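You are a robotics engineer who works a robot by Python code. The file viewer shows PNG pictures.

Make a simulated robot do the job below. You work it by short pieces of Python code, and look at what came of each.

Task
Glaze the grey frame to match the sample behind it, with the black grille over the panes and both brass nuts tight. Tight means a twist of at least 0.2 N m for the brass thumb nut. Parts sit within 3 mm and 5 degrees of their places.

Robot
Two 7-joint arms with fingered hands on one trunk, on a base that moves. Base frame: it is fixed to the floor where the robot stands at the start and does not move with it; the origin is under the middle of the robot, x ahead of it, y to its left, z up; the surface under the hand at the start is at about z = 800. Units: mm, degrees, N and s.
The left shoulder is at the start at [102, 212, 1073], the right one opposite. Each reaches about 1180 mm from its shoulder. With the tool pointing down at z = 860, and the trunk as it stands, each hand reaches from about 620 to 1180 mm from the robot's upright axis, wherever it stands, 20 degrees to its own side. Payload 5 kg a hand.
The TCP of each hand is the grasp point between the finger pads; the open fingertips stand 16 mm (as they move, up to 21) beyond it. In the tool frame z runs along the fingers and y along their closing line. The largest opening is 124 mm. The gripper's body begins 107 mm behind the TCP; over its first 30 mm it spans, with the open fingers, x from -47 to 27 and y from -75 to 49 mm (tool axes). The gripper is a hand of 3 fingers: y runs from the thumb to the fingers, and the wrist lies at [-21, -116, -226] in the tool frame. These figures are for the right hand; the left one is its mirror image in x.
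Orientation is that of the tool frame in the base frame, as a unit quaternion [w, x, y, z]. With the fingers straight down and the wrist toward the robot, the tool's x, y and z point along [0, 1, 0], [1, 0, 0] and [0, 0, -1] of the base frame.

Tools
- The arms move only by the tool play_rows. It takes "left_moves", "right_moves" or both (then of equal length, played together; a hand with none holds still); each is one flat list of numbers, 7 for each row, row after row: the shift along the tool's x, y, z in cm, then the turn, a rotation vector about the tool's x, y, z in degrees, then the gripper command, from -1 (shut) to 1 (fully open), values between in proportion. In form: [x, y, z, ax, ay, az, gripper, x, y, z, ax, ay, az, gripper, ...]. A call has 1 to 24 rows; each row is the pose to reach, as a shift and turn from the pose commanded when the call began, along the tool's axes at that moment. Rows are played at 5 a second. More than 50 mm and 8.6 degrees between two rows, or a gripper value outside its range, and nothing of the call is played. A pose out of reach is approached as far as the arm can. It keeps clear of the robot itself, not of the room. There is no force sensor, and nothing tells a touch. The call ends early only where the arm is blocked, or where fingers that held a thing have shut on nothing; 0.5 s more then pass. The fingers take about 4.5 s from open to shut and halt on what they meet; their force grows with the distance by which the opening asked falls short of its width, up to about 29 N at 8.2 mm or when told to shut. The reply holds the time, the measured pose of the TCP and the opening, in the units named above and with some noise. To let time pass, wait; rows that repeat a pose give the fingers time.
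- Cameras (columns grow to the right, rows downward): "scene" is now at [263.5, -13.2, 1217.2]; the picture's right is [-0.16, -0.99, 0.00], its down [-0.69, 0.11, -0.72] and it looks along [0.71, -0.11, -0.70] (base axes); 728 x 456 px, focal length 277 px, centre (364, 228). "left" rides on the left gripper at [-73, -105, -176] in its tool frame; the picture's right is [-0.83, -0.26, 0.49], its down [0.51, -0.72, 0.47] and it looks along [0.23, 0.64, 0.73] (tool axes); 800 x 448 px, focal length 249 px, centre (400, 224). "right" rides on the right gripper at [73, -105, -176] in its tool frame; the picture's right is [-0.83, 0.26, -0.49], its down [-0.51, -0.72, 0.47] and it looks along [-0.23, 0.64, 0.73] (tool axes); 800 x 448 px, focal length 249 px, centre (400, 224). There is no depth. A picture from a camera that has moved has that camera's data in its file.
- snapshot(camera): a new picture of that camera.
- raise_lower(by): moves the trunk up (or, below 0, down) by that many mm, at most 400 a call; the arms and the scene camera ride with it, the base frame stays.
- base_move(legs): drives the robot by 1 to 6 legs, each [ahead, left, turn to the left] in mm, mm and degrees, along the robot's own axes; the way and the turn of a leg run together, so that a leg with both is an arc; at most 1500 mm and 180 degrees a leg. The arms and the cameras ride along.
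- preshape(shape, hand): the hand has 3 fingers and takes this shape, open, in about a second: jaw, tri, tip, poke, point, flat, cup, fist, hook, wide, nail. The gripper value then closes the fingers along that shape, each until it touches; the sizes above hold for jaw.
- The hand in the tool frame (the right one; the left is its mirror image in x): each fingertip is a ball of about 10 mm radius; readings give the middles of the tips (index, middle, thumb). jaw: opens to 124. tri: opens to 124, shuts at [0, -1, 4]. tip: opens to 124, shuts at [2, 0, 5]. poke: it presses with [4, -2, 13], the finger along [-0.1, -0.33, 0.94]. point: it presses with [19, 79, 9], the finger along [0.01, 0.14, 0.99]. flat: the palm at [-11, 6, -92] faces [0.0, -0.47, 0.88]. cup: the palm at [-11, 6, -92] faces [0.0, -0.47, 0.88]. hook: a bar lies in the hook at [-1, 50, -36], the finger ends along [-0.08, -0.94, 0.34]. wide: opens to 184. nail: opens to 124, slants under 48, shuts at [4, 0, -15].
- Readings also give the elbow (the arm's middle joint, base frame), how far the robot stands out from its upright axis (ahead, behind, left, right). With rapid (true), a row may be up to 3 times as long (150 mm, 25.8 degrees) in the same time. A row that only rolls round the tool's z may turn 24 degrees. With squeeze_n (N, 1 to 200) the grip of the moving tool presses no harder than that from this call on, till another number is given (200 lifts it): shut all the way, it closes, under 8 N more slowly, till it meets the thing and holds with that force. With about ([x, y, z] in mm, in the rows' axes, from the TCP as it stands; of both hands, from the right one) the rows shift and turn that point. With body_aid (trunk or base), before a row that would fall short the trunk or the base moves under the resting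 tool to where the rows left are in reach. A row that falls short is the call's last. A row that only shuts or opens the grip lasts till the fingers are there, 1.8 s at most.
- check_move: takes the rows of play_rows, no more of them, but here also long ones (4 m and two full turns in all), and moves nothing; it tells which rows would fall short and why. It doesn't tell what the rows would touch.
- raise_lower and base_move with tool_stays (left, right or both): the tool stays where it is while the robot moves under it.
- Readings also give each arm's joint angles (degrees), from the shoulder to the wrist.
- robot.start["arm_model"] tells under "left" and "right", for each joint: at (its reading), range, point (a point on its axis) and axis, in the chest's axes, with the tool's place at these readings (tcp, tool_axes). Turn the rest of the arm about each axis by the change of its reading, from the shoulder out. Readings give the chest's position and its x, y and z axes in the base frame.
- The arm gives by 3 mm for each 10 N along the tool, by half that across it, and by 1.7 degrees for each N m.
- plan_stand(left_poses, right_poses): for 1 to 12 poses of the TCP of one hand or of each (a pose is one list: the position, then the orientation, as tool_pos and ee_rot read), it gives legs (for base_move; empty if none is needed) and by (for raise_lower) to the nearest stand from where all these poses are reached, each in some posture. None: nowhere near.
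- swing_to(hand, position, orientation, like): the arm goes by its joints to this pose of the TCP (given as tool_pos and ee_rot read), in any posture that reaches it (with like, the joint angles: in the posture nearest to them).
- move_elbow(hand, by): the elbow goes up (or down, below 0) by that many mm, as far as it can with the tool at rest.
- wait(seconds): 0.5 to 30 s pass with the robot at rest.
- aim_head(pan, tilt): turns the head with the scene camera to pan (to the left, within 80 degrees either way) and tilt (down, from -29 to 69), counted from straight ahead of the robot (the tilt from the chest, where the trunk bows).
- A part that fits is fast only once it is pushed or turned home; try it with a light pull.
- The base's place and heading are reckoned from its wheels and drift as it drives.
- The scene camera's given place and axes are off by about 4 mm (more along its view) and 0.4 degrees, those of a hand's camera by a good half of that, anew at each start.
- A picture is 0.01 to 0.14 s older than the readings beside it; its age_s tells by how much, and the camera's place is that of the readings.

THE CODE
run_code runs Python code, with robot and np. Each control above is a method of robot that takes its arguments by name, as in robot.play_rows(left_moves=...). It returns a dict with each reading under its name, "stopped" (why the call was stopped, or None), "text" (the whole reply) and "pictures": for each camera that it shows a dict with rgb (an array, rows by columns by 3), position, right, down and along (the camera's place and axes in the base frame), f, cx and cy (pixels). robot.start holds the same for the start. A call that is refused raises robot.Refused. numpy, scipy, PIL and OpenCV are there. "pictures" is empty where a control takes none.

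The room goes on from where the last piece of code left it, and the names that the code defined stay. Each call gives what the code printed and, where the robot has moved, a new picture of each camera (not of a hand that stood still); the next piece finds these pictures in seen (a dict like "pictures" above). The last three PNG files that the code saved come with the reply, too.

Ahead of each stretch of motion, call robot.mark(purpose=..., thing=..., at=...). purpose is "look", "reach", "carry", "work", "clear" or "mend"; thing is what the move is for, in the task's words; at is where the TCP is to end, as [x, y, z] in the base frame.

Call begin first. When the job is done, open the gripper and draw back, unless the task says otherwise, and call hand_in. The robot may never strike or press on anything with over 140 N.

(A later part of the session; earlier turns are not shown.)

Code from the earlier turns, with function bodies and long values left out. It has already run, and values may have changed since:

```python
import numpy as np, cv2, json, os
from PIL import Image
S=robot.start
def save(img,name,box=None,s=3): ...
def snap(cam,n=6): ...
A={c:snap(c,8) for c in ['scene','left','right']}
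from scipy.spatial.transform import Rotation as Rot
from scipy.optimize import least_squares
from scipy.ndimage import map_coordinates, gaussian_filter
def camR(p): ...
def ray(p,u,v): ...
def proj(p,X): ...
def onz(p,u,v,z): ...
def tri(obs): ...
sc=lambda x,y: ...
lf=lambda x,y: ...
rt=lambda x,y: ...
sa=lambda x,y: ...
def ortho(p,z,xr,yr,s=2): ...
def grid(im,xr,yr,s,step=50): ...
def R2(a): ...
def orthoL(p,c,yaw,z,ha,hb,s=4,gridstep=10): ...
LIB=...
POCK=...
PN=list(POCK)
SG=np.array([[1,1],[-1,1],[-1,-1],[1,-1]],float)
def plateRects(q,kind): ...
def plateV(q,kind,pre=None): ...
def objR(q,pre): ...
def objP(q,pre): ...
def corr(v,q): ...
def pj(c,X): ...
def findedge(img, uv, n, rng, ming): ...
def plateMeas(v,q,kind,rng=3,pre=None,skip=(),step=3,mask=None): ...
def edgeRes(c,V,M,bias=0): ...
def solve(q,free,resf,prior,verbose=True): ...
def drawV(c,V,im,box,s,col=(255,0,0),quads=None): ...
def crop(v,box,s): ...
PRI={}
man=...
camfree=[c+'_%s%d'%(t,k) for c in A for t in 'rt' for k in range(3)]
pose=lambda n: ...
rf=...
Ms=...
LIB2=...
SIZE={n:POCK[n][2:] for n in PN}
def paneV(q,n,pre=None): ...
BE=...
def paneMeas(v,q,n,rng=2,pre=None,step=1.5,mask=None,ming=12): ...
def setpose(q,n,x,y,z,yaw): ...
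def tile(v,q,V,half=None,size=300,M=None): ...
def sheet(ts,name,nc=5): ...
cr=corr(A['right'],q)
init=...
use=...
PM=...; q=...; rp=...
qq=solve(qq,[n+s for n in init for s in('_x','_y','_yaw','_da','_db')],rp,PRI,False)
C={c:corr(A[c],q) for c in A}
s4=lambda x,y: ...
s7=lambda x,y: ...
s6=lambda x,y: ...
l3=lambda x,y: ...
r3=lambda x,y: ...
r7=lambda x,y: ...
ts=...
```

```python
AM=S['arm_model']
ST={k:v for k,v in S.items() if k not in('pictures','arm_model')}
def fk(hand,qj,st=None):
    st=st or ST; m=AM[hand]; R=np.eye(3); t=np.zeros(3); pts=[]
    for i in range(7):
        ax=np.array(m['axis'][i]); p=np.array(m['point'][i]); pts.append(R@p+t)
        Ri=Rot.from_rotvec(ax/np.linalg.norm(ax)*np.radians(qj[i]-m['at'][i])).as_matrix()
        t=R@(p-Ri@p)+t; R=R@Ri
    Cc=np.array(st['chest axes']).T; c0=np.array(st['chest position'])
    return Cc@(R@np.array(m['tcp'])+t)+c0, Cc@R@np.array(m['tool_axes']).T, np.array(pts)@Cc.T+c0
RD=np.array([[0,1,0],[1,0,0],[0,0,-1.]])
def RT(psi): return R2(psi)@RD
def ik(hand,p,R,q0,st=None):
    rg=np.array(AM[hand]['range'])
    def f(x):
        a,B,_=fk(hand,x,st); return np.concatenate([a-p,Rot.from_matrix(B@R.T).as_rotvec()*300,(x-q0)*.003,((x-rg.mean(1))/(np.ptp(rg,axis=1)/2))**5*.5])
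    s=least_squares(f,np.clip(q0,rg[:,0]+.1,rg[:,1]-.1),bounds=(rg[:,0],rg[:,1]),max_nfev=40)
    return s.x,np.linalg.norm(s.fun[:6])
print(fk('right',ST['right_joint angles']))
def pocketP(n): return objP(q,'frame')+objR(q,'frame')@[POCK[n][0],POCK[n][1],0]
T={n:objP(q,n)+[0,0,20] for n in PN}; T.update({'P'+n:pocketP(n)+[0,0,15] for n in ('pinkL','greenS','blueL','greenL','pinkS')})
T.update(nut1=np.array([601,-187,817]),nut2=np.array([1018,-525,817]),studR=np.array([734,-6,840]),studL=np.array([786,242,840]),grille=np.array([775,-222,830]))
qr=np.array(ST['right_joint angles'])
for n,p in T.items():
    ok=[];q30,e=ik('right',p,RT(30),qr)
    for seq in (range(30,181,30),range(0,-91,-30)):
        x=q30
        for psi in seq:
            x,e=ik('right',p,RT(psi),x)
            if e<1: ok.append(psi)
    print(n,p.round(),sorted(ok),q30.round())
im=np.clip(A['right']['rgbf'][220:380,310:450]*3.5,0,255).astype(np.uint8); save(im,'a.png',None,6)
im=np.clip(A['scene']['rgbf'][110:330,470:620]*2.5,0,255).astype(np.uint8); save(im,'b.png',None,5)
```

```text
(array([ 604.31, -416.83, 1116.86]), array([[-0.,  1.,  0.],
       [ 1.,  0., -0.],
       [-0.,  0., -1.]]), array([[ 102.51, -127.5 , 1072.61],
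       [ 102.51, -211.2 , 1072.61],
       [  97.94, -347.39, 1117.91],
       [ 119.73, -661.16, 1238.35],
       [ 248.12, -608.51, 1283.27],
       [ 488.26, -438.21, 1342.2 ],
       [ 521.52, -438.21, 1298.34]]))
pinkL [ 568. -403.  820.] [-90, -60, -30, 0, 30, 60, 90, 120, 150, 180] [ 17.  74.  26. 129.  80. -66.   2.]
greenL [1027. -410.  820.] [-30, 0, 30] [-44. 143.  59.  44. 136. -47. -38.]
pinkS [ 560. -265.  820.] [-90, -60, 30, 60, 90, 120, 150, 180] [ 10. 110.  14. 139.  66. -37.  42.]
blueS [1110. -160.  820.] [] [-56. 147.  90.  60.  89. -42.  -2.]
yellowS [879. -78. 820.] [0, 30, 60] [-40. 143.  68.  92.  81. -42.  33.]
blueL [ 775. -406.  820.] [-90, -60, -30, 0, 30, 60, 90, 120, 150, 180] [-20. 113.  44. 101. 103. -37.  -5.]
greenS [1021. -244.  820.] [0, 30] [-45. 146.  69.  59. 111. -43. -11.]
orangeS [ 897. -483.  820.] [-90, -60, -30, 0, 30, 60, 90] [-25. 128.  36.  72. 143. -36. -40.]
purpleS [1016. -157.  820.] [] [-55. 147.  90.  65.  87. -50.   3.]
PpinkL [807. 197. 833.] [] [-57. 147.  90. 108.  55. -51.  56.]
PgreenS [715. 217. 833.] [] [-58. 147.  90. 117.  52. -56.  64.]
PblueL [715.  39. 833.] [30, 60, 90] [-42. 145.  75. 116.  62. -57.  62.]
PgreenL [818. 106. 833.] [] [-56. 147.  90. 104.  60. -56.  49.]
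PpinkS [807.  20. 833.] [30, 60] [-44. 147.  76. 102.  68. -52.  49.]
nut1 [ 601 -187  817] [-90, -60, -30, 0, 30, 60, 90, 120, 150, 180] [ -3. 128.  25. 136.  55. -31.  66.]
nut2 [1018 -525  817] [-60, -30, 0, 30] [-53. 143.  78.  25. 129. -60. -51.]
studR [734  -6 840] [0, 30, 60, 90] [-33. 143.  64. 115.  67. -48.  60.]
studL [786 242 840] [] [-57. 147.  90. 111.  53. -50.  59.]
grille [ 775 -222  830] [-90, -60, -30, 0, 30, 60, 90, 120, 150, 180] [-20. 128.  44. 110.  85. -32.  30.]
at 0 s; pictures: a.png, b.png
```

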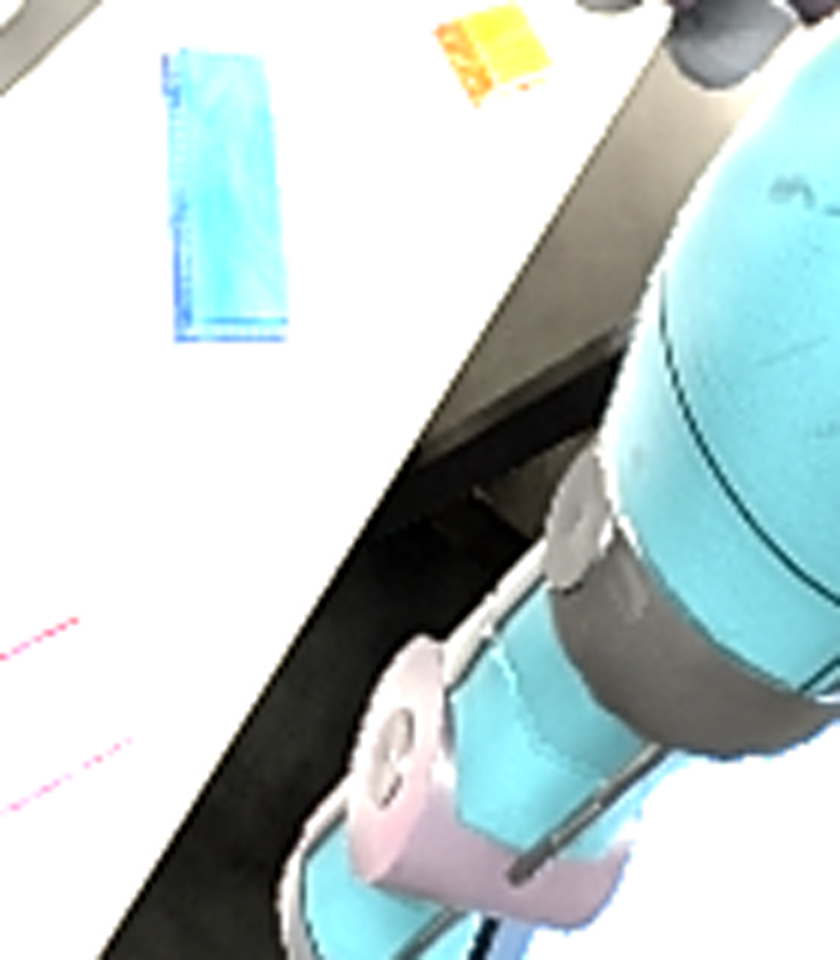

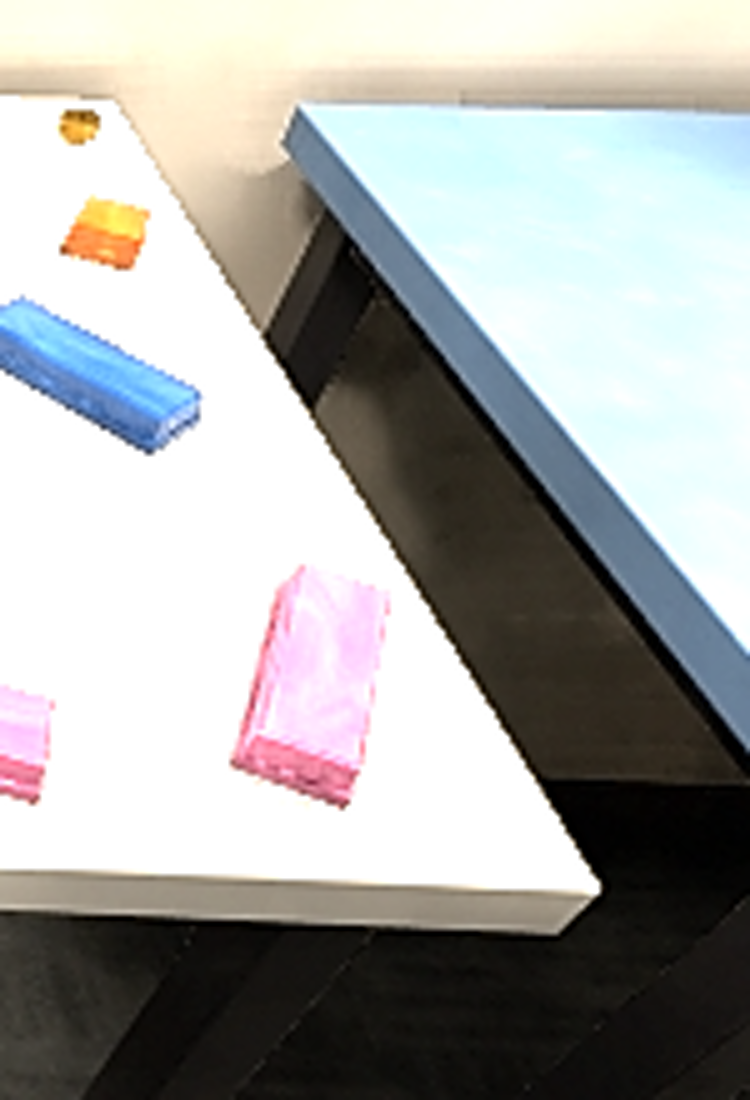

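```python
TU=R2(-11.85)
print('wall',onz(C['scene'],600,266.6,0)@TU,onz(C['scene'],583,266,0)@TU,onz(C['right'],310+510/6,220+520/6,0)@TU)
def fkJ(hand,qj,st=None):
    st=st or ST; m=AM[hand]; R=np.eye(3); t=np.zeros(3); pts=[];axs=[]
    for i in range(7):
        ax=np.array(m['axis'][i]); ax/=np.linalg.norm(ax); p=np.array(m['point'][i]); pts.append(R@p+t); axs.append(R@ax)
        Ri=cv2.Rodrigues(ax*np.radians(qj[i]-m['at'][i]))[0]
        t=R@(p-Ri@p)+t; R=R@Ri
    Cc=np.array(st['chest axes']).T; c0=np.array(st['chest position'])
    p=Cc@(R@np.array(m['tcp'])+t)+c0; pts=np.array(pts)@Cc.T+c0; axs=np.array(axs)@Cc.T
    return p,Cc@R@np.array(m['tool_axes']).T,pts,np.vstack([np.cross(axs,p-pts).T,axs.T*300])
def ik(hand,p,R,q0,st=None,n=60):
    rg=np.array(AM[hand]['range']); x=np.array(q0,float)
    for it in range(n):
        a,B,pts,J=fkJ(hand,x,st); e=np.concatenate([p-a,cv2.Rodrigues(R@B.T)[0].ravel()*300]); E=np.linalg.norm(e)
        if E<.05: break
        if E>40: e*=40/E
        u=(x-rg.mean(1))/(np.ptp(rg,axis=1)/2)
        Jp=J.T@np.linalg.inv(J@J.T+100*np.eye(6)); d=Jp@e+(np.eye(7)-np.linalg.pinv(J)@J)@(-u**9*.1)*min(E/10,1)
        x=np.clip(x+np.degrees(d),rg[:,0],rg[:,1])
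    return x,E
for n,p in T.items():
    ok=[];q30,e=ik('right',p,RT(30),qr)
    for seq in (range(30,181,15),range(15,-91,-15)):
        x=q30
        for psi in seq:
            x,e=ik('right',p,RT(psi),x)
            if e<1: ok.append(psi)
    print(n,p.round(),(min(ok),max(ok),len(ok)) if ok else None,q30.round(),fk('right',q30)[2][3].round())
```

```text
wall [ 1250.99 -1205.84     0.  ] [ 1250.6  -1115.01     0.  ] [1233.22 -657.51    0.  ]
pinkL [ 568. -403.  820.] (-90, 180, 19) [ 30.  62.  21. 129.  76. -79.  -1.] [ 110. -641.  859.]
greenL [1027. -410.  820.] (-45, 30, 6) [-44. 143.  61.  44. 134. -47. -37.] [ 500. -476. 1116.]
pinkS [ 560. -265.  820.] (-90, 180, 16) [  9. 108.  16. 139.  67. -38.  41.] [ 207. -662. 1199.]
blueS [1110. -160.  820.] None [-50. 147.  76.  39. 112. -48. -16.] [ 523. -443. 1084.]
yellowS [879. -78. 820.] (0, 75, 6) [-32. 147.  55.  92.  87. -34.  34.] [ 499. -447. 1206.]
blueL [ 775. -406.  820.] (-90, 180, 19) [-12. 117.  31. 101. 110. -31.  -8.] [ 299. -628. 1206.]
greenS [1021. -244.  820.] (-15, 30, 4) [-42. 147.  61.  59. 118. -40. -13.] [ 516. -445. 1138.]
orangeS [ 897. -483.  820.] (-90, 90, 13) [-30. 125.  47.  72. 130. -39. -33.] [ 382. -590. 1165.]
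purpleS [1016. -157.  820.] None [-48. 147.  76.  63.  99. -45.   1.] [ 522. -443. 1102.]
PpinkL [807. 197. 833.] None [-46. 147.  79.  96.  64. -58.  61.] [ 520. -442. 1121.]
PgreenS [715. 217. 833.] None [-45. 147.  79. 108.  59. -64.  72.] [ 520. -442. 1124.]
PblueL [715.  39. 833.] (30, 90, 5) [-35. 147.  67. 116.  63. -51.  66.] [ 506. -444. 1188.]
PgreenL [818. 106. 833.] None [-46. 147.  79.  97.  66. -55.  53.] [ 521. -442. 1118.]
PpinkS [807.  20. 833.] (30, 75, 4) [-42. 147.  74. 102.  69. -51.  50.] [ 516. -443. 1145.]
nut1 [ 601 -187  817] (-90, 180, 19) [ -6. 124.  29. 136.  57. -34.  62.] [ 317. -597. 1260.]
nut2 [1018 -525  817] (-60, 30, 7) [-49. 144.  64.  25. 142. -58. -54.] [ 508. -468. 1083.]
studR [734  -6 840] (0, 105, 8) [-25. 147.  54. 115.  68. -40.  65.] [ 479. -448. 1254.]
studL [786 242 840] None [-45. 147.  79.  98.  63. -60.  66.] [ 520. -442. 1126.]
grille [ 775 -222  830] (-90, 165, 18) [-13. 134.  33. 110.  89. -24.  31.] [ 386. -543. 1272.]
at 0 s; pictures: none, as the robot has not moved
```

```python
ql=np.array(ST['left_joint angles']); qn=np.array([90,50,-30,105,60,-80,20.])
for hand in ('right','left'):
  for n,p in T.items():
    if hand=='left' and n not in('studL','studR','nut1','yellowS','purpleS','PpinkL','grille'): continue
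    sg=1 if hand=='right' else -1
    ok=[];q30,e=ik(hand,p,RT(30*sg),qn)
    for seq in (range(30,211,15),range(15,-121,-15)):
        x=q30
        for psi in seq:
            x,e=ik(hand,p,RT(psi*sg),x)
            if e<1: ok.append(psi*sg)
            else: break
    print(hand,n,p.round(),(min(ok),max(ok),len(ok)) if ok else None,q30.round(),fk(hand,q30)[2][3].round())
import inspect
for m in ('play_rows','check_move','swing_to','preshape','mark','plan_stand','move_elbow','aim_head'):
    try: print(m,inspect.signature(getattr(robot,m)))
    except Exception as e: print(m,e)
```

```text
right pinkL [ 568. -403.  820.] (-105, 210, 22) [ 44. 109. -23. 129.  93. -29.   5.] [ 118. -667. 1222.]
right greenL [1027. -410.  820.] (-90, 45, 10) [107.  32. -38.  44.  67. -72. -32.] [ 504. -449.  961.]
right pinkS [ 560. -265.  820.] (15, 210, 14) [ 60.  75. -22. 139.  67. -68.  25.] [ 187. -671.  963.]
right blueS [1110. -160.  820.] (-45, 30, 6) [118.   8. -43.  20.  60. -62. -28.] [ 578. -255. 1026.]
right yellowS [879. -78. 820.] (-120, 165, 20) [ 96.  29. -46.  92.  52. -80.  14.] [ 483. -422.  871.]
right blueL [ 775. -406.  820.] (-120, 195, 22) [ 78.  61. -28. 101.  75. -73.  -6.] [ 288. -622.  907.]
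right greenS [1021. -244.  820.] (-90, 75, 12) [104.  28. -42.  59.  60. -72. -14.] [ 514. -412.  929.]
right orangeS [ 897. -483.  820.] (-120, 90, 15) [ 92.  50. -32.  72.  74. -76. -24.] [ 384. -566.  915.]
right purpleS [1016. -157.  820.] (-90, 75, 12) [104.  23. -44.  62.  57. -72.  -6.] [ 526. -379.  922.]
right PpinkL [807. 197. 833.] (-105, 165, 19) [101.   8. -58.  91.  39. -86.  34.] [ 541. -245.  881.]
right PgreenS [715. 217. 833.] (-105, 210, 22) [ 99.   8. -61. 103.  37. -92.  44.] [ 533. -247.  864.]
right PblueL [715.  39. 833.] (-105, 210, 22) [ 93.  26. -52. 116.  45. -91.  36.] [ 481. -399.  846.]
right PgreenL [818. 106. 833.] (-120, 180, 21) [ 99.  16. -54.  96.  43. -86.  30.] [ 525. -317.  871.]
right PpinkS [807.  20. 833.] (-120, 210, 23) [ 96.  25. -50. 102.  47. -86.  27.] [ 496. -387.  862.]
right nut1 [ 601 -187  817] (-90, 210, 21) [ 74.  58. -33. 136.  59. -81.  29.] [ 288. -608.  876.]
right nut2 [1018 -525  817] (-90, 30, 9) [114.  33. -36.  25.  70. -72. -49.] [ 512. -453. 1009.]
right studR [734  -6 840] (-105, 210, 22) [ 93.  30. -49. 115.  48. -90.  32.] [ 469. -429.  853.]
right studL [786 242 840] (-90, 165, 18) [102.   4. -59.  90.  38. -87.  38.] [ 546. -211.  888.]
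right grille [ 775 -222  830] (-120, 210, 23) [ 85.  48. -36. 110.  61. -80.  13.] [ 373. -553.  872.]
left yellowS [879. -78. 820.] (-150, 120, 19) [100.  16. -52.  86.  44. -81.  23.] [529. 315. 878.]
left purpleS [1016. -157.  820.] (-60, 30, 7) [111.  -2. -52.  46.  46. -67.   8.] [567. 165. 962.]
left PpinkL [807. 197. 833.] (-210, 120, 23) [ 89.  44. -39. 105.  59. -81.  12.] [405. 526. 871.]
left nut1 [ 601 -187  817] (-210, 75, 20) [  94.   12.  -64.  120.   35. -100.   53.] [512. 279. 832.]
left studR [734  -6 840] (-210, 105, 22) [ 93.  29. -49. 114.  47. -90.  33.] [475. 420. 853.]
left studL [786 242 840] (-210, 120, 23) [ 86.  49. -36. 107.  63. -80.  10.] [373. 558. 880.]
left grille [ 775 -222  830] (-180, 105, 20) [100.   6. -59.  93.  38. -88.  38.] [540. 232. 876.]
play_rows (**given)
check_move (**given)
swing_to (**given)
preshape (**given)
mark (**given)
plan_stand (**given)
move_elbow (**given)
aim_head (**given)
at 0 s; pictures: none, as the robot has not moved
```

```python
def quat(R):
    x,y,z,w=Rot.from_matrix(R).as_quat(); return [float(w),float(x),float(y),float(z)]
def q2R(qq): return Rot.from_quat([qq[1],qq[2],qq[3],qq[0]]).as_matrix()
PL=lambda p,psi:[float(a) for a in p]+quat(RT(psi))
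poses=[PL(T['pinkL'],50),PL(T['pinkS'],58),PL(T['blueS'],52),PL(T['blueS']+[0,0,60],52),PL(T['greenL'],20.5),PL(T['nut2'],-20),PL(T['PpinkL'],78),PL(T['PgreenS'],-12),PL(T['blueL'],118),PL(T['purpleS'],76),PL(T['nut1'],90)]
print(robot.plan_stand(right_poses=poses))
R0=q2R(ST['right_ee_rot']);p0=np.array(ST['right_tool_pos'])
def row(p0,R0,p,R,g): return [float(x) for x in list(R0.T@(np.array(p)-p0)/10)+list(Rot.from_matrix(R0.T@R).as_rotvec(degrees=True))+[g]]
print(robot.check_move(right_moves=row(p0,R0,T['pinkL'],RT(50),0)+row(p0,R0,T['pinkL']+[0,0,60],RT(50),0)+row(p0,R0,T['PpinkL']+[0,0,40],RT(78),0)))
```

```text
{'stopped': None, 'text': 'legs: [[225.0, 150.0, 0.0]]\nby: -100.0', 'legs': [[225.0, 150.0, 0.0]], 'by': -100.0, 'pictures': {}}
{'stopped': None, 'text': 'every row is in reach\nright fingertips at the last pose, as now bent (base frame): [[813.0, 269.0, 868.0], [837.0, 265.0, 867.0], [792.0, 127.0, 870.0]]', 'every row is in reach': '', 'right fingertips at the last pose, as now bent (base frame)': [[813.0, 269.0, 868.0], [837.0, 265.0, 867.0], [792.0, 127.0, 870.0]], 'pictures': {}}
at 0 s; pictures: scene
```

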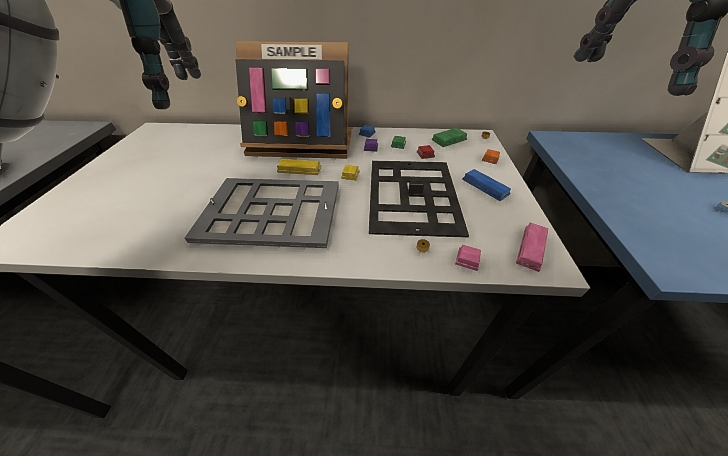

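```python
from scipy.spatial.transform import Slerp
CMD={h:(np.array(ST[h+'_tool_pos']),RT(0)) for h in('left','right')}; GR={'left':1.,'right':1.}
LOG=[]
def gw(w): return float(np.clip(-1+2*w/124,-1,1))
def psiOf(R): return np.degrees(np.arctan2(R[1,1],R[0,1]))
def upd(r,show=('right',)):
    ST.update({k:v for k,v in r.items() if k!='pictures'}); LOG.append((dict(ST),dict(CMD),{c:{k:v for k,v in p.items() if k!='rgb'} for c,p in r['pictures'].items()}))
    print('t',r.get('time_s'),'stopped',r['stopped'])
    if r['stopped']: print(r['text'])
    for h in show:
        R=q2R(ST[h+'_ee_rot'])
        print(h,ST[h+'_tool_pos'],'err',np.array(ST[h+'_tool_pos'])-CMD[h][0],Rot.from_matrix(R@CMD[h][1].T).as_rotvec(degrees=True),'psi %.1f'%psiOf(R),'w',ST[h+'_grip_width'],ST[h+'_fingertips'],'\n   q',ST[h+'_joint angles'],'elbow',ST[h+'_elbow'],'chest',ST['chest position'])
    return r
def path(hand,pts,R1,g=None,n=None,v=230,w=30,rad=35,rot=(0,1),gspan=(0,1),start=None):
    """rounded polyline from the commanded pose through pts, eased; returns a list of (p,R,g)"""
    p0,R0=start[:2] if start else CMD[hand]; g0=start[2] if start else GR[hand]; g=g0 if g is None else g
    if np.isscalar(R1): R1=RT(R1)
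    P=[np.array(p0,float)]+[np.array(p,float) for p in pts]; D=[P[0]]
    for i in range(1,len(P)-1):
        a,b=P[i-1]-P[i],P[i+1]-P[i]; la,lb=np.linalg.norm(a),np.linalg.norm(b)
        ra=min(rad*(1 if i==1 else 2),la*(.65 if i==1 else .5)); rb=min(rad*(1 if i==len(P)-2 else 2),lb*(.65 if i==len(P)-2 else .5))
        D+=[P[i]+a/la*ra*(1-t)**2+b/lb*rb*t*t for t in np.linspace(0,1,15)]
    D=np.array(D+[P[-1]]); s=np.r_[0,np.cumsum(np.linalg.norm(np.diff(D,axis=0),axis=1))]+np.arange(len(D))*1e-9
    rv=Rot.from_matrix(R0.T@R1).as_rotvec(); ang=np.degrees(np.linalg.norm(rv))
    n=n or int(np.clip(np.ceil(max(s[-1]/v,ang/w/(rot[1]-rot[0]))*5)+2,2,24))
    out=[]
    for t in np.arange(1,n+1)/n:
        u=t*t*(3-2*t); p=np.array([np.interp(u*s[-1],s,D[:,k]) for k in range(3)])
        ur=np.clip((u-rot[0])/(rot[1]-rot[0]),0,1); ug=np.clip((t-gspan[0])/(gspan[1]-gspan[0]),0,1)
        out.append((p,R0@Rot.from_rotvec(rv*ur).as_matrix(),g0+(g-g0)*ug))
    return out
def rowsOf(hand,tr): return sum([row(*CMD[hand],p,R,g) for p,R,g in tr],[])
def play(right=None,left=None,**kw):
    tr={h:t for h,t in(('right',right),('left',left)) if t}
    r=robot.play_rows(**{h+'_moves':rowsOf(h,t) for h,t in tr.items()},**kw)
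    for h,t in tr.items():
        CMD[h]=(t[-1][0].copy(),t[-1][1].copy()); GR[h]=t[-1][2]
        if r['stopped']: CMD[h]=(np.array(r[h+'_tool_pos']),q2R(r[h+'_ee_rot']))
    return upd(r,list(tr))
def mark(purpose,thing,at): robot.mark(purpose=purpose,thing=thing,at=[round(float(a),1) for a in at])
VIEWS=[A[c] for c in A]; VN=[0]
def look(cams=('right','left','scene'),n=4):
    VN[0]+=1; out={}
    for c in cams:
        v=snap(c,1 if c=='scene' else n); v['cam']=c; v['id']='V%d%s'%(VN[0],c); v['st']=dict(ST); v['cmd']=dict(CMD); out[c]=v
    return out
pre=objP(q,'pinkL')+[0,0,65]
trR=path('right',[pre],q['pinkL_yaw']+90,gw(56),n=13,gspan=(0,.9))
trL=path('left',[[810,400,1040],[815,440,915]],-50,n=13,rad=80)
print(robot.check_move(right_moves=rowsOf('right',trR),left_moves=rowsOf('left',trL))['text'])
```

```text
every row is in reach
left fingertips at the last pose, as now bent (base frame): [[853.0, 379.0, 911.0], [872.0, 395.0, 910.0], [768.0, 495.0, 913.0]]
right fingertips at the last pose, as now bent (base frame): [[607.0, -343.0, 860.0], [627.0, -358.0, 859.0], [522.0, -458.0, 862.0]]
at 0 s; pictures: scene
```

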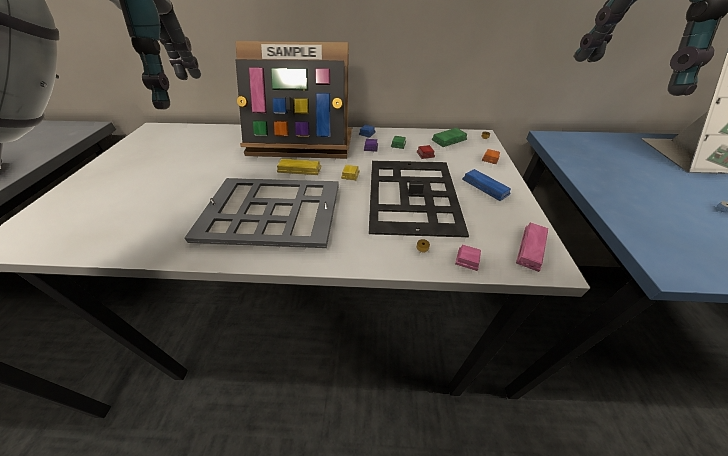

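```python
mark('reach','long pink pane',pre)
r=play(trR,trL)
print(r['text'])
B=look()
```

```text
t 3.1 stopped None
right [568.8, -402.7, 865.5] err [0.44 0.68 0.5 ] [-0.08 -0.22  0.26] psi 50.4 w 55.2 [[8.5, 36.7, 5.5], [-14.9, 36.8, 5.2], [-0.3, -38.3, 4.4]] 
   q [36.8, 69.1, 16.7, 123.0, 93.7, -80.0, -20.8] elbow [137.0, -660.8, 910.1] chest [86.5, 0.6, 1084.4]
left [813.8, 439.3, 915.6] err [-1.2 -0.7  0.6] [-0.11 -0.04  0.24] psi -49.8 w 123.3 [[-8.8, 70.5, 3.5], [15.4, 70.9, 4.7], [0.5, -71.3, 1.3]] 
   q [93.6, 54.4, -28.1, 83.4, 86.1, -88.4, -32.4] elbow [362.7, 592.2, 940.0] chest [86.5, 0.6, 1084.4]
time_s: 3.1
left_tool_pos: [813.8, 439.3, 915.6]
left_ee_rot: [0.001, 0.939, 0.344, 0.0]
left_grip_width: 123.3
left_shape: jaw
left_fingertips: [[-8.8, 70.5, 3.5], [15.4, 70.9, 4.7], [0.5, -71.3, 1.3]]
left_joint angles: [93.6, 54.4, -28.1, 83.4, 86.1, -88.4, -32.4]
left_elbow: [362.7, 592.2, 940.0]
right_tool_pos: [568.8, -402.7, 865.5]
right_ee_rot: [0.002, 0.339, 0.941, 0.0]
right_grip_width: 55.2
right_shape: jaw
right_fingertips: [[8.5, 36.7, 5.5], [-14.9, 36.8, 5.2], [-0.3, -38.3, 4.4]]
right_joint angles: [36.8, 69.1, 16.7, 123.0, 93.7, -80.0, -20.8]
right_elbow: [137.0, -660.8, 910.1]
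left joints allow a turn about the tool's z of: [130.0, -210.0]
right joints allow a turn about the tool's z of: [100.0, -170.0]
trunk travel left (down, up): [-261.0, 302.0]
robot x, y, heading: [-1.2, 3.1, -0.2]
stands out: [897.0, 299.0, 685.0, 753.0]
chest position: [86.5, 0.6, 1084.4]
chest axes: [[0.8004, 0.0, -0.5995], [0.0, 1.0, -0.0001], [0.5995, 0.0001, 0.8004]]
head pan, tilt: [-9.1, 44.2]
at 3 s; pictures: scene, right, left
```

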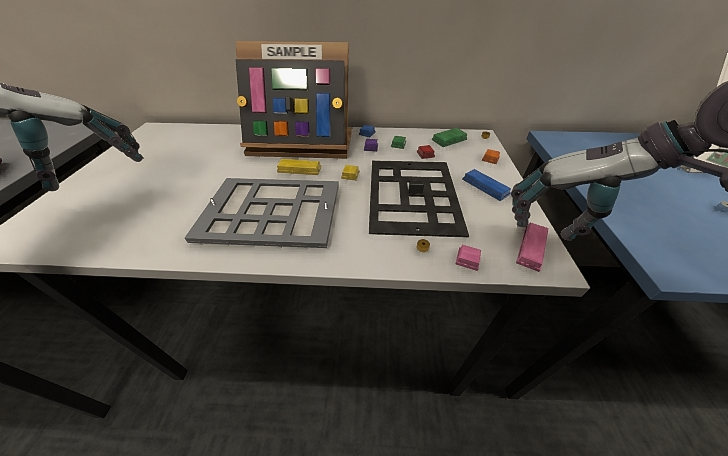

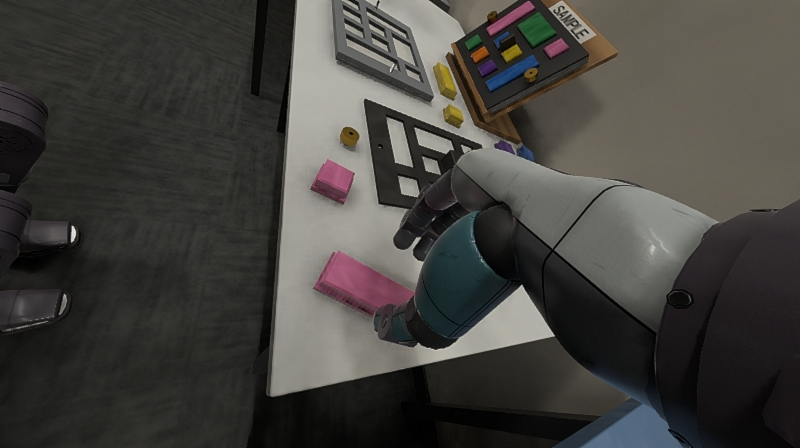

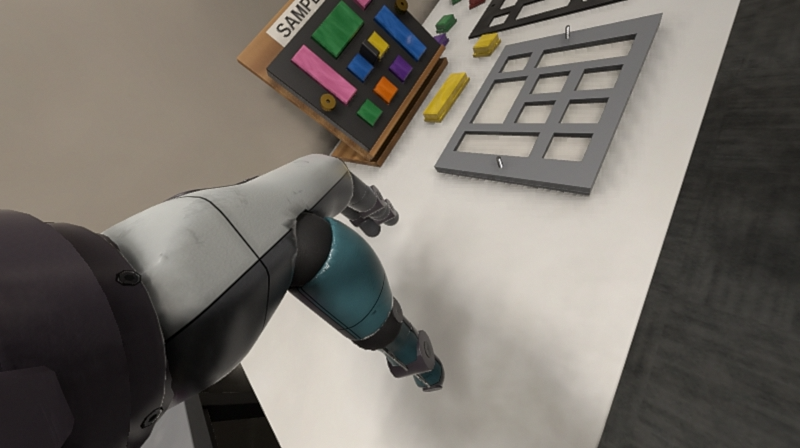

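```python
def polymask(shape,*polys):
    m=np.zeros(shape[:2],np.uint8)
    for p in polys: cv2.fillPoly(m,[np.array(p,np.int32)],1)
    return m>0
HM=polymask((448,800),[(385,245),(400,205),(455,143),(800,143),(800,448),(600,448),(500,340),(440,358),(368,345),(368,302),(408,290),(410,262)])
B['right']['mask']=HM
OBS=[(A[c],k,plateMeas(A[c],q,k,rng=1.5)) for c in A for k in('frame','grille')]+[(v,n,M) for v,n,M in PM]
def addview(v):
    for k in range(3):
        for s,sd in(('_jr%d',.03),('_jt%d',.2)):
            key=v['id']+s%k; q.setdefault(key,0); PRI[key]=(0,sd)
    return [v['id']+s%k for s in('_jr%d','_jt%d') for k in range(3)]
def objV(q,n,pre=None): return plateV(q,n,pre) if n in('frame','grille') else paneV(q,n,pre)
def meas(v,q,n,**k): return plateMeas(v,q,n,**k) if n in('frame','grille') else paneMeas(v,q,n,**k)
def resOf(obs,tie=True):
    def f(q):
        if tie:
            q=dict(q)
            for n in init: q[n+'_z']=q['tz']
        cs={};Vs={};out=[]
        for o in obs:
            v,n,M=o[:3]; pre=o[3] if len(o)>3 else n
            if v['id'] not in cs: cs[v['id']]=corr(v,q)
            if pre not in Vs: Vs[pre]=objV(q,n,pre)
            out.append(edgeRes(cs[v['id']],Vs[pre],M,0 if n in('frame','grille') else q['pb']))
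        return np.concatenate(out)/.5
    return f
q['tz']=800;q['pb']=0
JF=sum([addview(v) for v in(A['left'],A['right'],B['left'],B['right'])],[])
for it in range(3):
    new=[(B['right'],n,meas(B['right'],q,n,rng=2 if it==0 else 1.5)) for n in('frame','grille','pinkL','pinkS','yellowS','yellowL')]+[(B['left'],n,meas(B['left'],q,n,rng=2 if it==0 else 1.5)) for n in('frame','yellowL','yellowS')]
    q=solve(q,camfree+JF+pose('frame')+pose('grille')+['pg','gg','fth','pd','gth','tz','c1','c2','h1','h2','pb']+[n+s for n in init for s in('_x','_y','_yaw')],resOf(OBS+new),PRI,it==2)
    for n in init: q[n+'_z']=q['tz']
OBS+=new
for o in new: print(o[0]['id'],o[1],len(o[2]),resOf([o])(q).std()*.5)
sheet([tile(v,q,objV(q,n),M=M,size=400) for v,n,M in new],'a.png',3)
save(B['scene']['rgb'],'b.png',(490,130,650,280),7)
save(B['right']['rgb'],'c.png',(440,0,620,130),7)
```

```text
scene_r0=-0.442±0.03, scene_r1=-0.233±0.05, scene_r2=-0.124±0.03, scene_t0=4.444±0.73, scene_t1=1.394±1.02, scene_t2=-3.551±1.01, left_r0=0.081±0.04, left_r1=0.089±0.04, left_r2=-0.248±0.04, left_t0=-0.988±0.75, left_t1=-1.289±0.73, left_t2=-1.887±1.06, right_r0=0.133±0.04, right_r1=0.037±0.03, right_r2=0.026±0.04, right_t0=-2.119±0.75, right_t1=1.560±0.72, right_t2=-0.440±1.06, Aleft_jr0=0.022±0.03, Aleft_jr1=0.019±0.03, Aleft_jr2=-0.005±0.02, Aleft_jt0=0.044±0.19, Aleft_jt1=0.027±0.18, Aleft_jt2=-0.004±0.18, Aright_jr0=0.022±0.02, Aright_jr1=0.034±0.02, Aright_jr2=-0.012±0.02, Aright_jt0=-0.108±0.18, Aright_jt1=0.050±0.19, Aright_jt2=0.005±0.18, V1left_jr0=-0.019±0.02, V1left_jr1=-0.017±0.03, V1left_jr2=-0.002±0.02, V1left_jt0=-0.058±0.19, V1left_jt1=-0.045±0.18, V1left_jt2=-0.006±0.18, V1right_jr0=-0.018±0.02, V1right_jr1=-0.033±0.02, V1right_jr2=0.012±0.02, V1right_jt0=0.078±0.18, V1right_jt1=-0.029±0.19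, V1right_jt2=-0.007±0.18, frame_x=759.251±0.33, frame_y=118.230±0.34, frame_z=818.024±1.37, frame_yaw=-11.815±0.05, grille_x=775.015±0.32, grille_y=-218.627±0.33, grille_z=805.461±1.37, grille_yaw=78.473±0.05, pg=-0.109±0.03, gg=-2.023±0.06, fth=14.471±0.12, pd=7.342±0.07, gth=4.540±0.16, tz=801.704±1.37, c1=0.973±0.06, c2=3.691±0.07, h1=6.183±0.28, h2=18.613±0.14, pb=-0.025±0.04, pinkL_x=567.326±0.38, pinkL_y=-403.136±0.34, pinkL_yaw=-39.895±0.09, pinkS_x=558.917±0.33, pinkS_y=-264.599±0.37, pinkS_yaw=-31.864±0.24, blueL_x=773.478±0.40, blueL_y=-405.699±0.34, blueL_yaw=28.060±0.20, orangeS_x=895.734±0.50, orangeS_y=-482.146±0.43, orangeS_yaw=-38.555±0.92, greenL_x=1025.614±0.42, greenL_y=-408.892±0.42, greenL_yaw=20.557±0.15, redS_x=949.216±0.37, redS_y=-306.469±0.37, redS_yaw=4.002±0.36, greenS_x=1018.735±0.38, greenS_y=-242.804±0.38, greenS_yaw=-24.976±0.46, purpleS_x=1014.100±0.36, purpleS_y=-156.269±0.37, purpleS_yaw=-14.129±0.49, blueS_x=1107.670±0.53, blueS_y=-159.893±0.49, blueS_yaw=52.451±1.31, yellowS_x=877.626±0.32, yellowS_y=-77.421±0.34, yellowS_yaw=-20.320±0.34, yellowL_x=926.190±0.33, yellowL_y=56.753±0.36, yellowL_yaw=74.508±0.13
V1right frame 324 0.16120178156026468
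V1right grille 156 0.13594060650268283
V1right pinkL 118 0.1700859319093056
V1right pinkS 86 0.15286254255122236
V1right yellowS 40 0.22517944107814158
V1right yellowL 52 0.2044320284640685
V1left frame 708 0.15837015709963126
V1left yellowL 91 0.1854896505507764
V1left yellowS 53 0.43679146608455033
at 3 s; pictures: a.png, b.png, c.png
```

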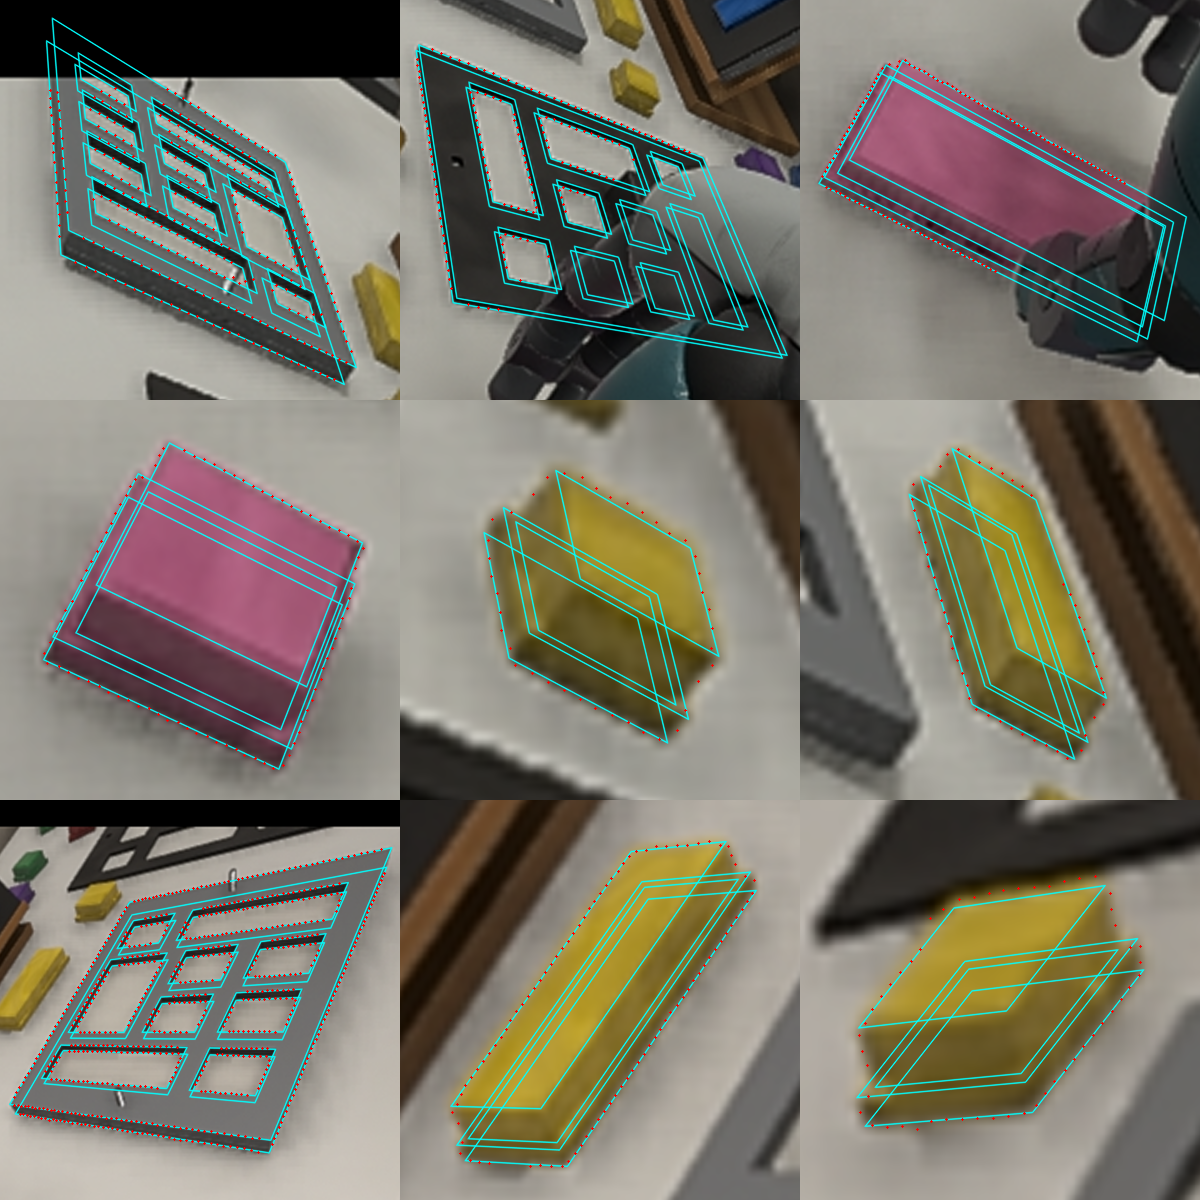

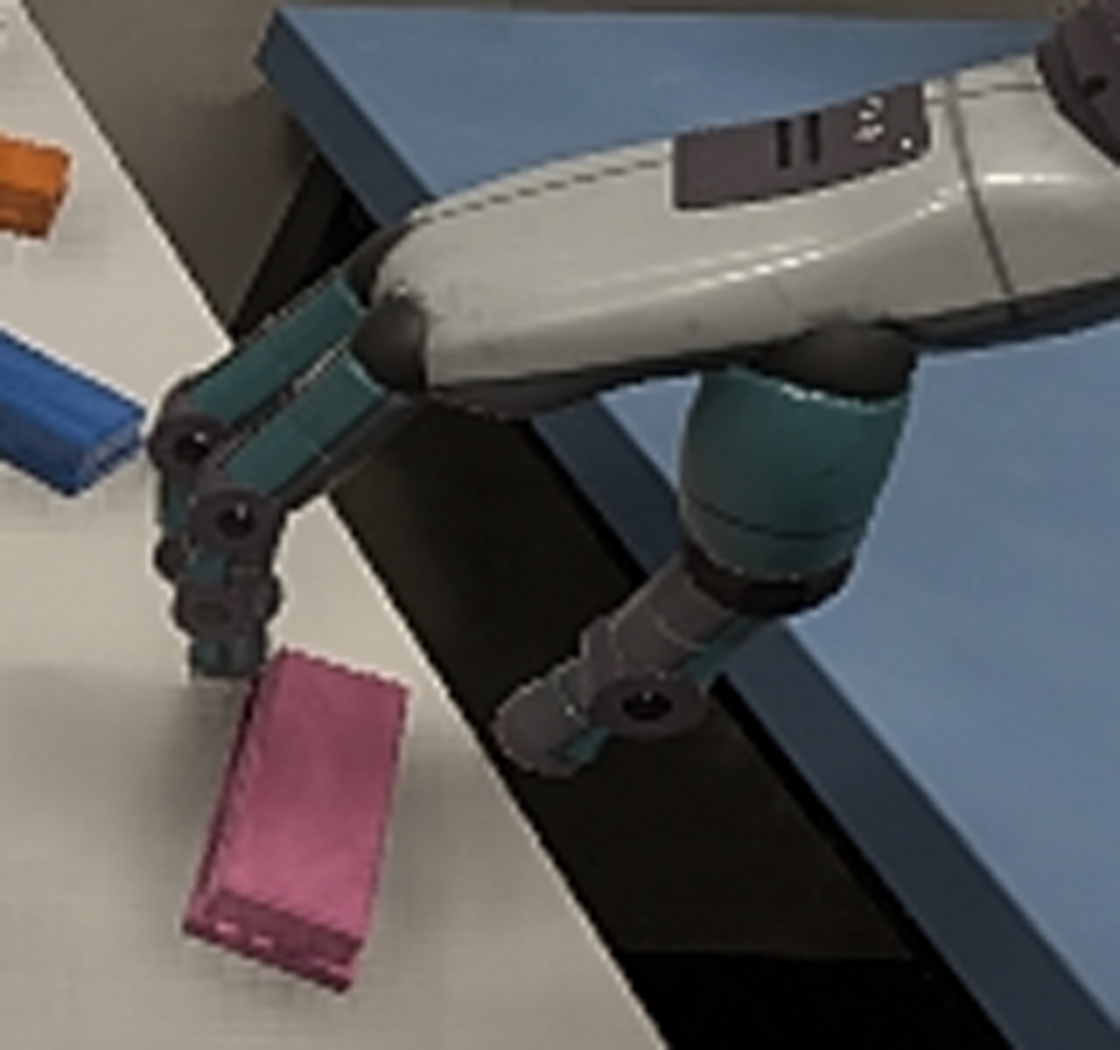

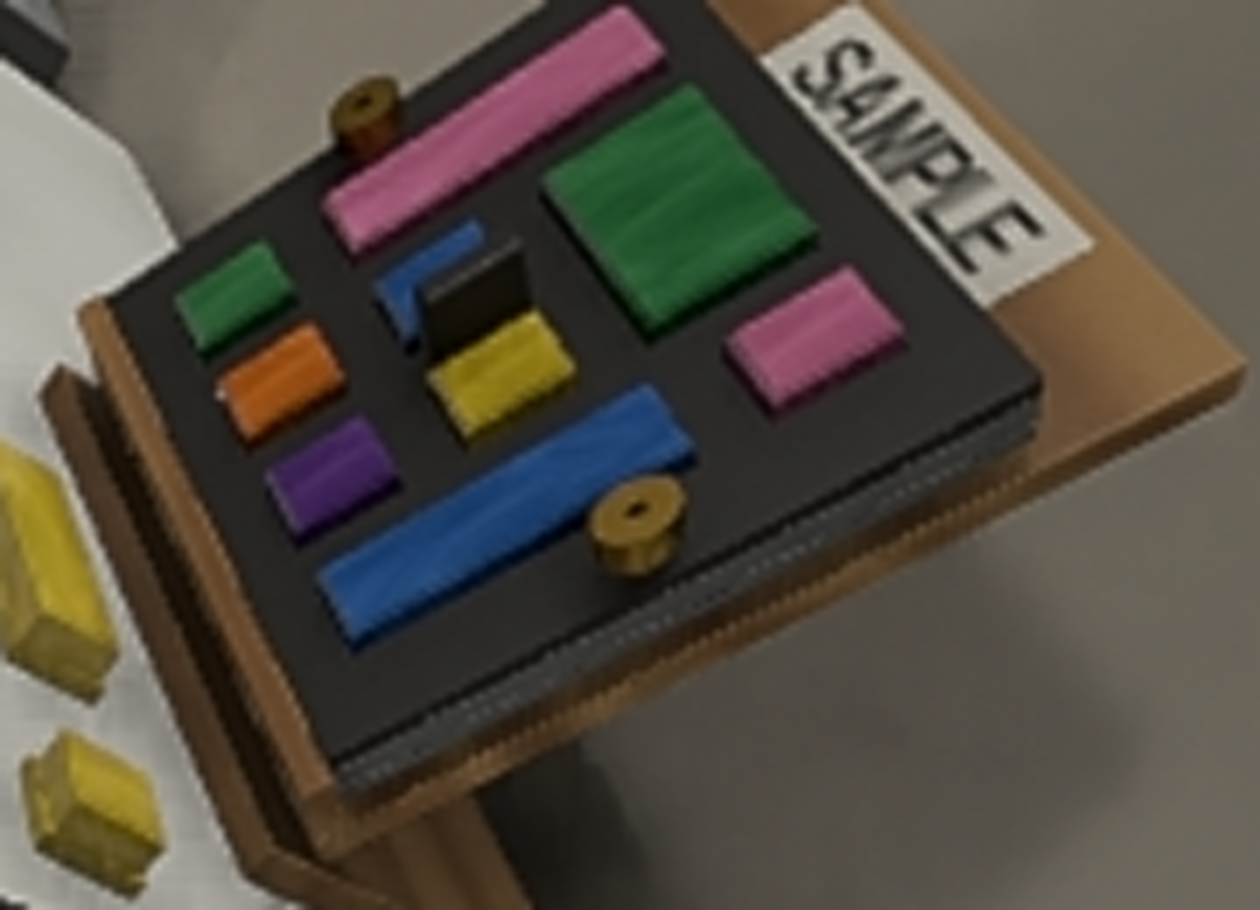

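```python
def toolOf(v,hand='right'):
    return np.array(v['st'][hand+'_tool_pos']),q2R(v['st'][hand+'_ee_rot'])
def ballpts(c,X,r,n=40):
    d=X-c['position'];D=np.linalg.norm(d);d/=D;e1=np.cross(d,[0,.1,1]);e1/=np.linalg.norm(e1);e2=np.cross(d,e1)
    a=np.linspace(0,2*np.pi,n,endpoint=False)[:,None]
    return pj(c,X+r*(np.cos(a)*e1+np.sin(a)*e2))
def tipTile(v,hand='right',half=45,size=700,pR=None,V=None):
    p,R=pR or toolOf(v,hand); c=corr(v,q); tips=np.array(v['st'][hand+'_fingertips'])@R.T+p
    m=pj(c,p); x0,y0=int(m[0])-half,int(m[1])-half; s=size/(2*half)
    img=(255*(v['rgbf']/255)**.65).astype(np.uint8)
    im=cv2.warpAffine(img,np.array([[s,0,-x0*s+.5*s-.5],[0,s,-y0*s+.5*s-.5]]),(size,size),flags=cv2.INTER_CUBIC)
    for X in tips:
        for u in (ballpts(c,X,10)-[x0,y0])*s: cv2.circle(im,(int(u[0]),int(u[1])),1,(255,255,0),-1)
    if V is not None: drawV(c,V,im,np.array([x0,y0]),s,(0,255,255))
    return im
sheet([tipTile(B['scene']),tipTile(B['right'],half=70),tipTile(B['scene'],'left',70),tipTile(B['left'],'left',120)],'a.png',2)
for v,st in((A['right'],S),(B['right'],ST)):
    p=np.array(st['right_tool_pos']);R=q2R(st['right_ee_rot']); print(R.T@(v['position']-p),(R.T@camR(v)).T.round(4).tolist())
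for v,st in((A['left'],S),(B['left'],ST)):
    p=np.array(st['left_tool_pos']);R=q2R(st['left_ee_rot']); print(R.T@(v['position']-p),(R.T@camR(v)).T.round(4).tolist())
print(LOG[-1][2].get('right'),B['right']['position'])
```

```text
[  72.8 -104.1 -175.2] [[-0.8296, 0.2626, -0.4927], [-0.5078, -0.7217, 0.4704], [-0.2321, 0.6404, 0.7321]]
[  73.46 -103.58 -174.82] [[-0.8296, 0.26, -0.4941], [-0.507, -0.7213, 0.4718], [-0.2337, 0.6419, 0.7303]]
[ -73.  -105.4 -176.1] [[-0.8298, -0.2614, 0.493], [0.507, -0.7222, 0.4705], [0.2331, 0.6404, 0.7318]]
[ -73.96 -104.99 -175.35] [[-0.8298, -0.2612, 0.4931], [0.5071, -0.7217, 0.4712], [0.2328, 0.6411, 0.7313]]
None [ 445.5 -435.4 1039.9]
at 3 s; pictures: a.png
```

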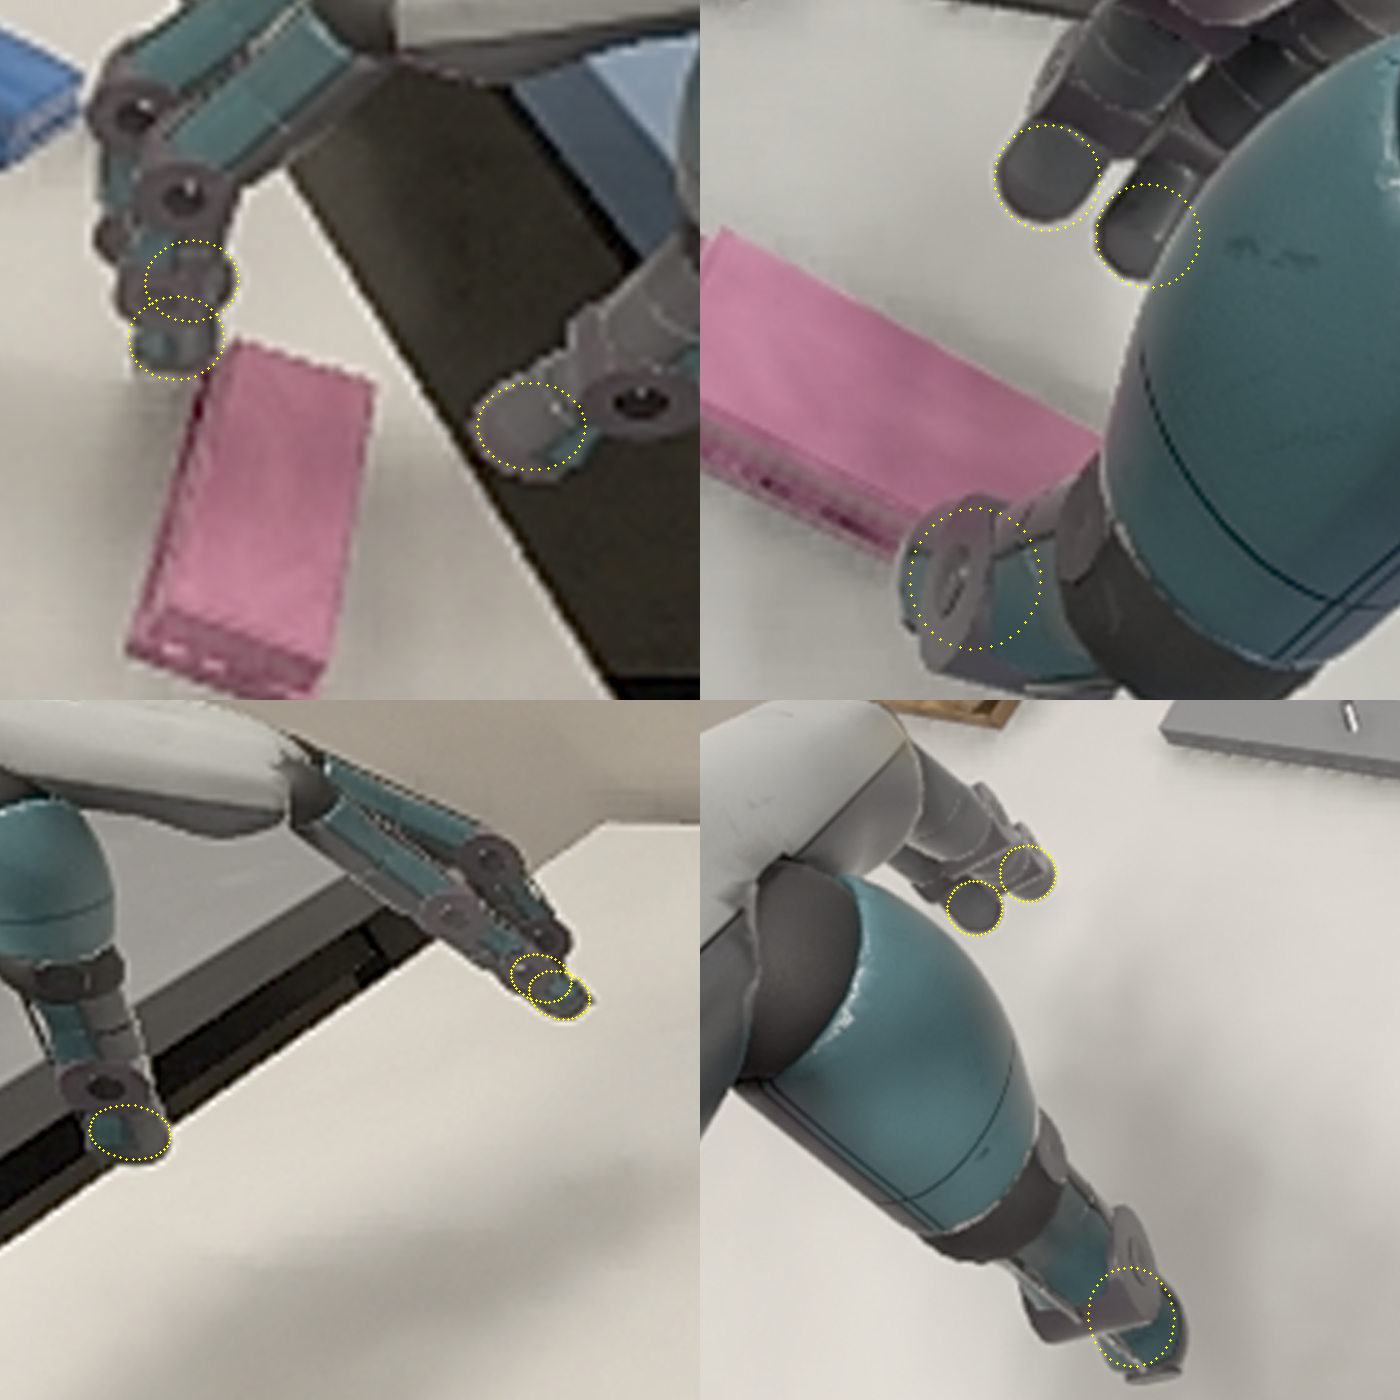

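```python
TC={'right':np.array([73.1,-104.5,-175.5])}; TC['left']=TC['right']*[-1,1,1]
RC={'right':camR(dict(right=[-0.8297,0.2615,-0.493],down=[-0.5072,-0.722,0.4705],along=[-0.233,0.6405,0.7318])),
    'left':camR(dict(right=[-0.8297,-0.2615,0.493],down=[0.5072,-0.722,0.4705],along=[0.233,0.6405,0.7318]))}
def toolCam(v):
    h=v['cam']; R=camR(v)@RC[h].T; return v['position']-R@TC[h],R
def track(v):
    p,R=toolCam(v); c=v['cmd'][v['cam']]
    return p-c[0],Rot.from_matrix(R@c[1].T).as_rotvec(degrees=True)
print(track(B['right']),track(B['left']))
def graspPose(n,psi,xo=-3.5,h=19.6):
    R=RT(psi); return objP(q,n)+[0,0,h]-R@np.array([xo,-.7,0]),R
def hold(tr,g,k=1): return tr+[(tr[-1][0],tr[-1][1],g)]*k
gp,gR=graspPose('pinkL',q['pinkL_yaw']+90,-2)
gp=gp-track(B['right'])[0]
mark('reach','long pink pane',gp)
r=play(hold(path('right',[gp],gR,gw(48),n=5),-1),squeeze_n=10)
G=look(('right','scene'))
print(track(G['right']))
sheet([tipTile(G['scene'],pR=toolCam(G['right']),V=paneV(q,'pinkL')),tipTile(G['right'],half=80,pR=toolCam(G['right']),V=paneV(q,'pinkL'))],'a.png',2)
```

```text
(array([1.08, 1.78, 0.08]), array([-0.  , -0.32,  0.23])) (array([-2.12, -1.01,  0.51]), array([-0.15, -0.06,  0.24]))
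t 9.6 stopped None
right [568.3, -399.5, 835.2] err [ 3.14  3.59 13.98] [ 1.95 -1.68 -0.13] psi 50.0 w 9.8 [[8.7, 31.2, 4.3], [-14.3, 4.4, 4.2], [1.8, -1.5, 2.2]] 
   q [32.5, 65.1, 18.8, 123.2, 91.4, -78.1, -23.1] elbow [121.4, -646.2, 879.7] chest [84.5, 1.9, 1085.6]
(array([ 3.1 ,  3.13, 13.89]), array([ 2.01, -1.61, -0.15]))
at 11 s; pictures: scene, right, a.png
```

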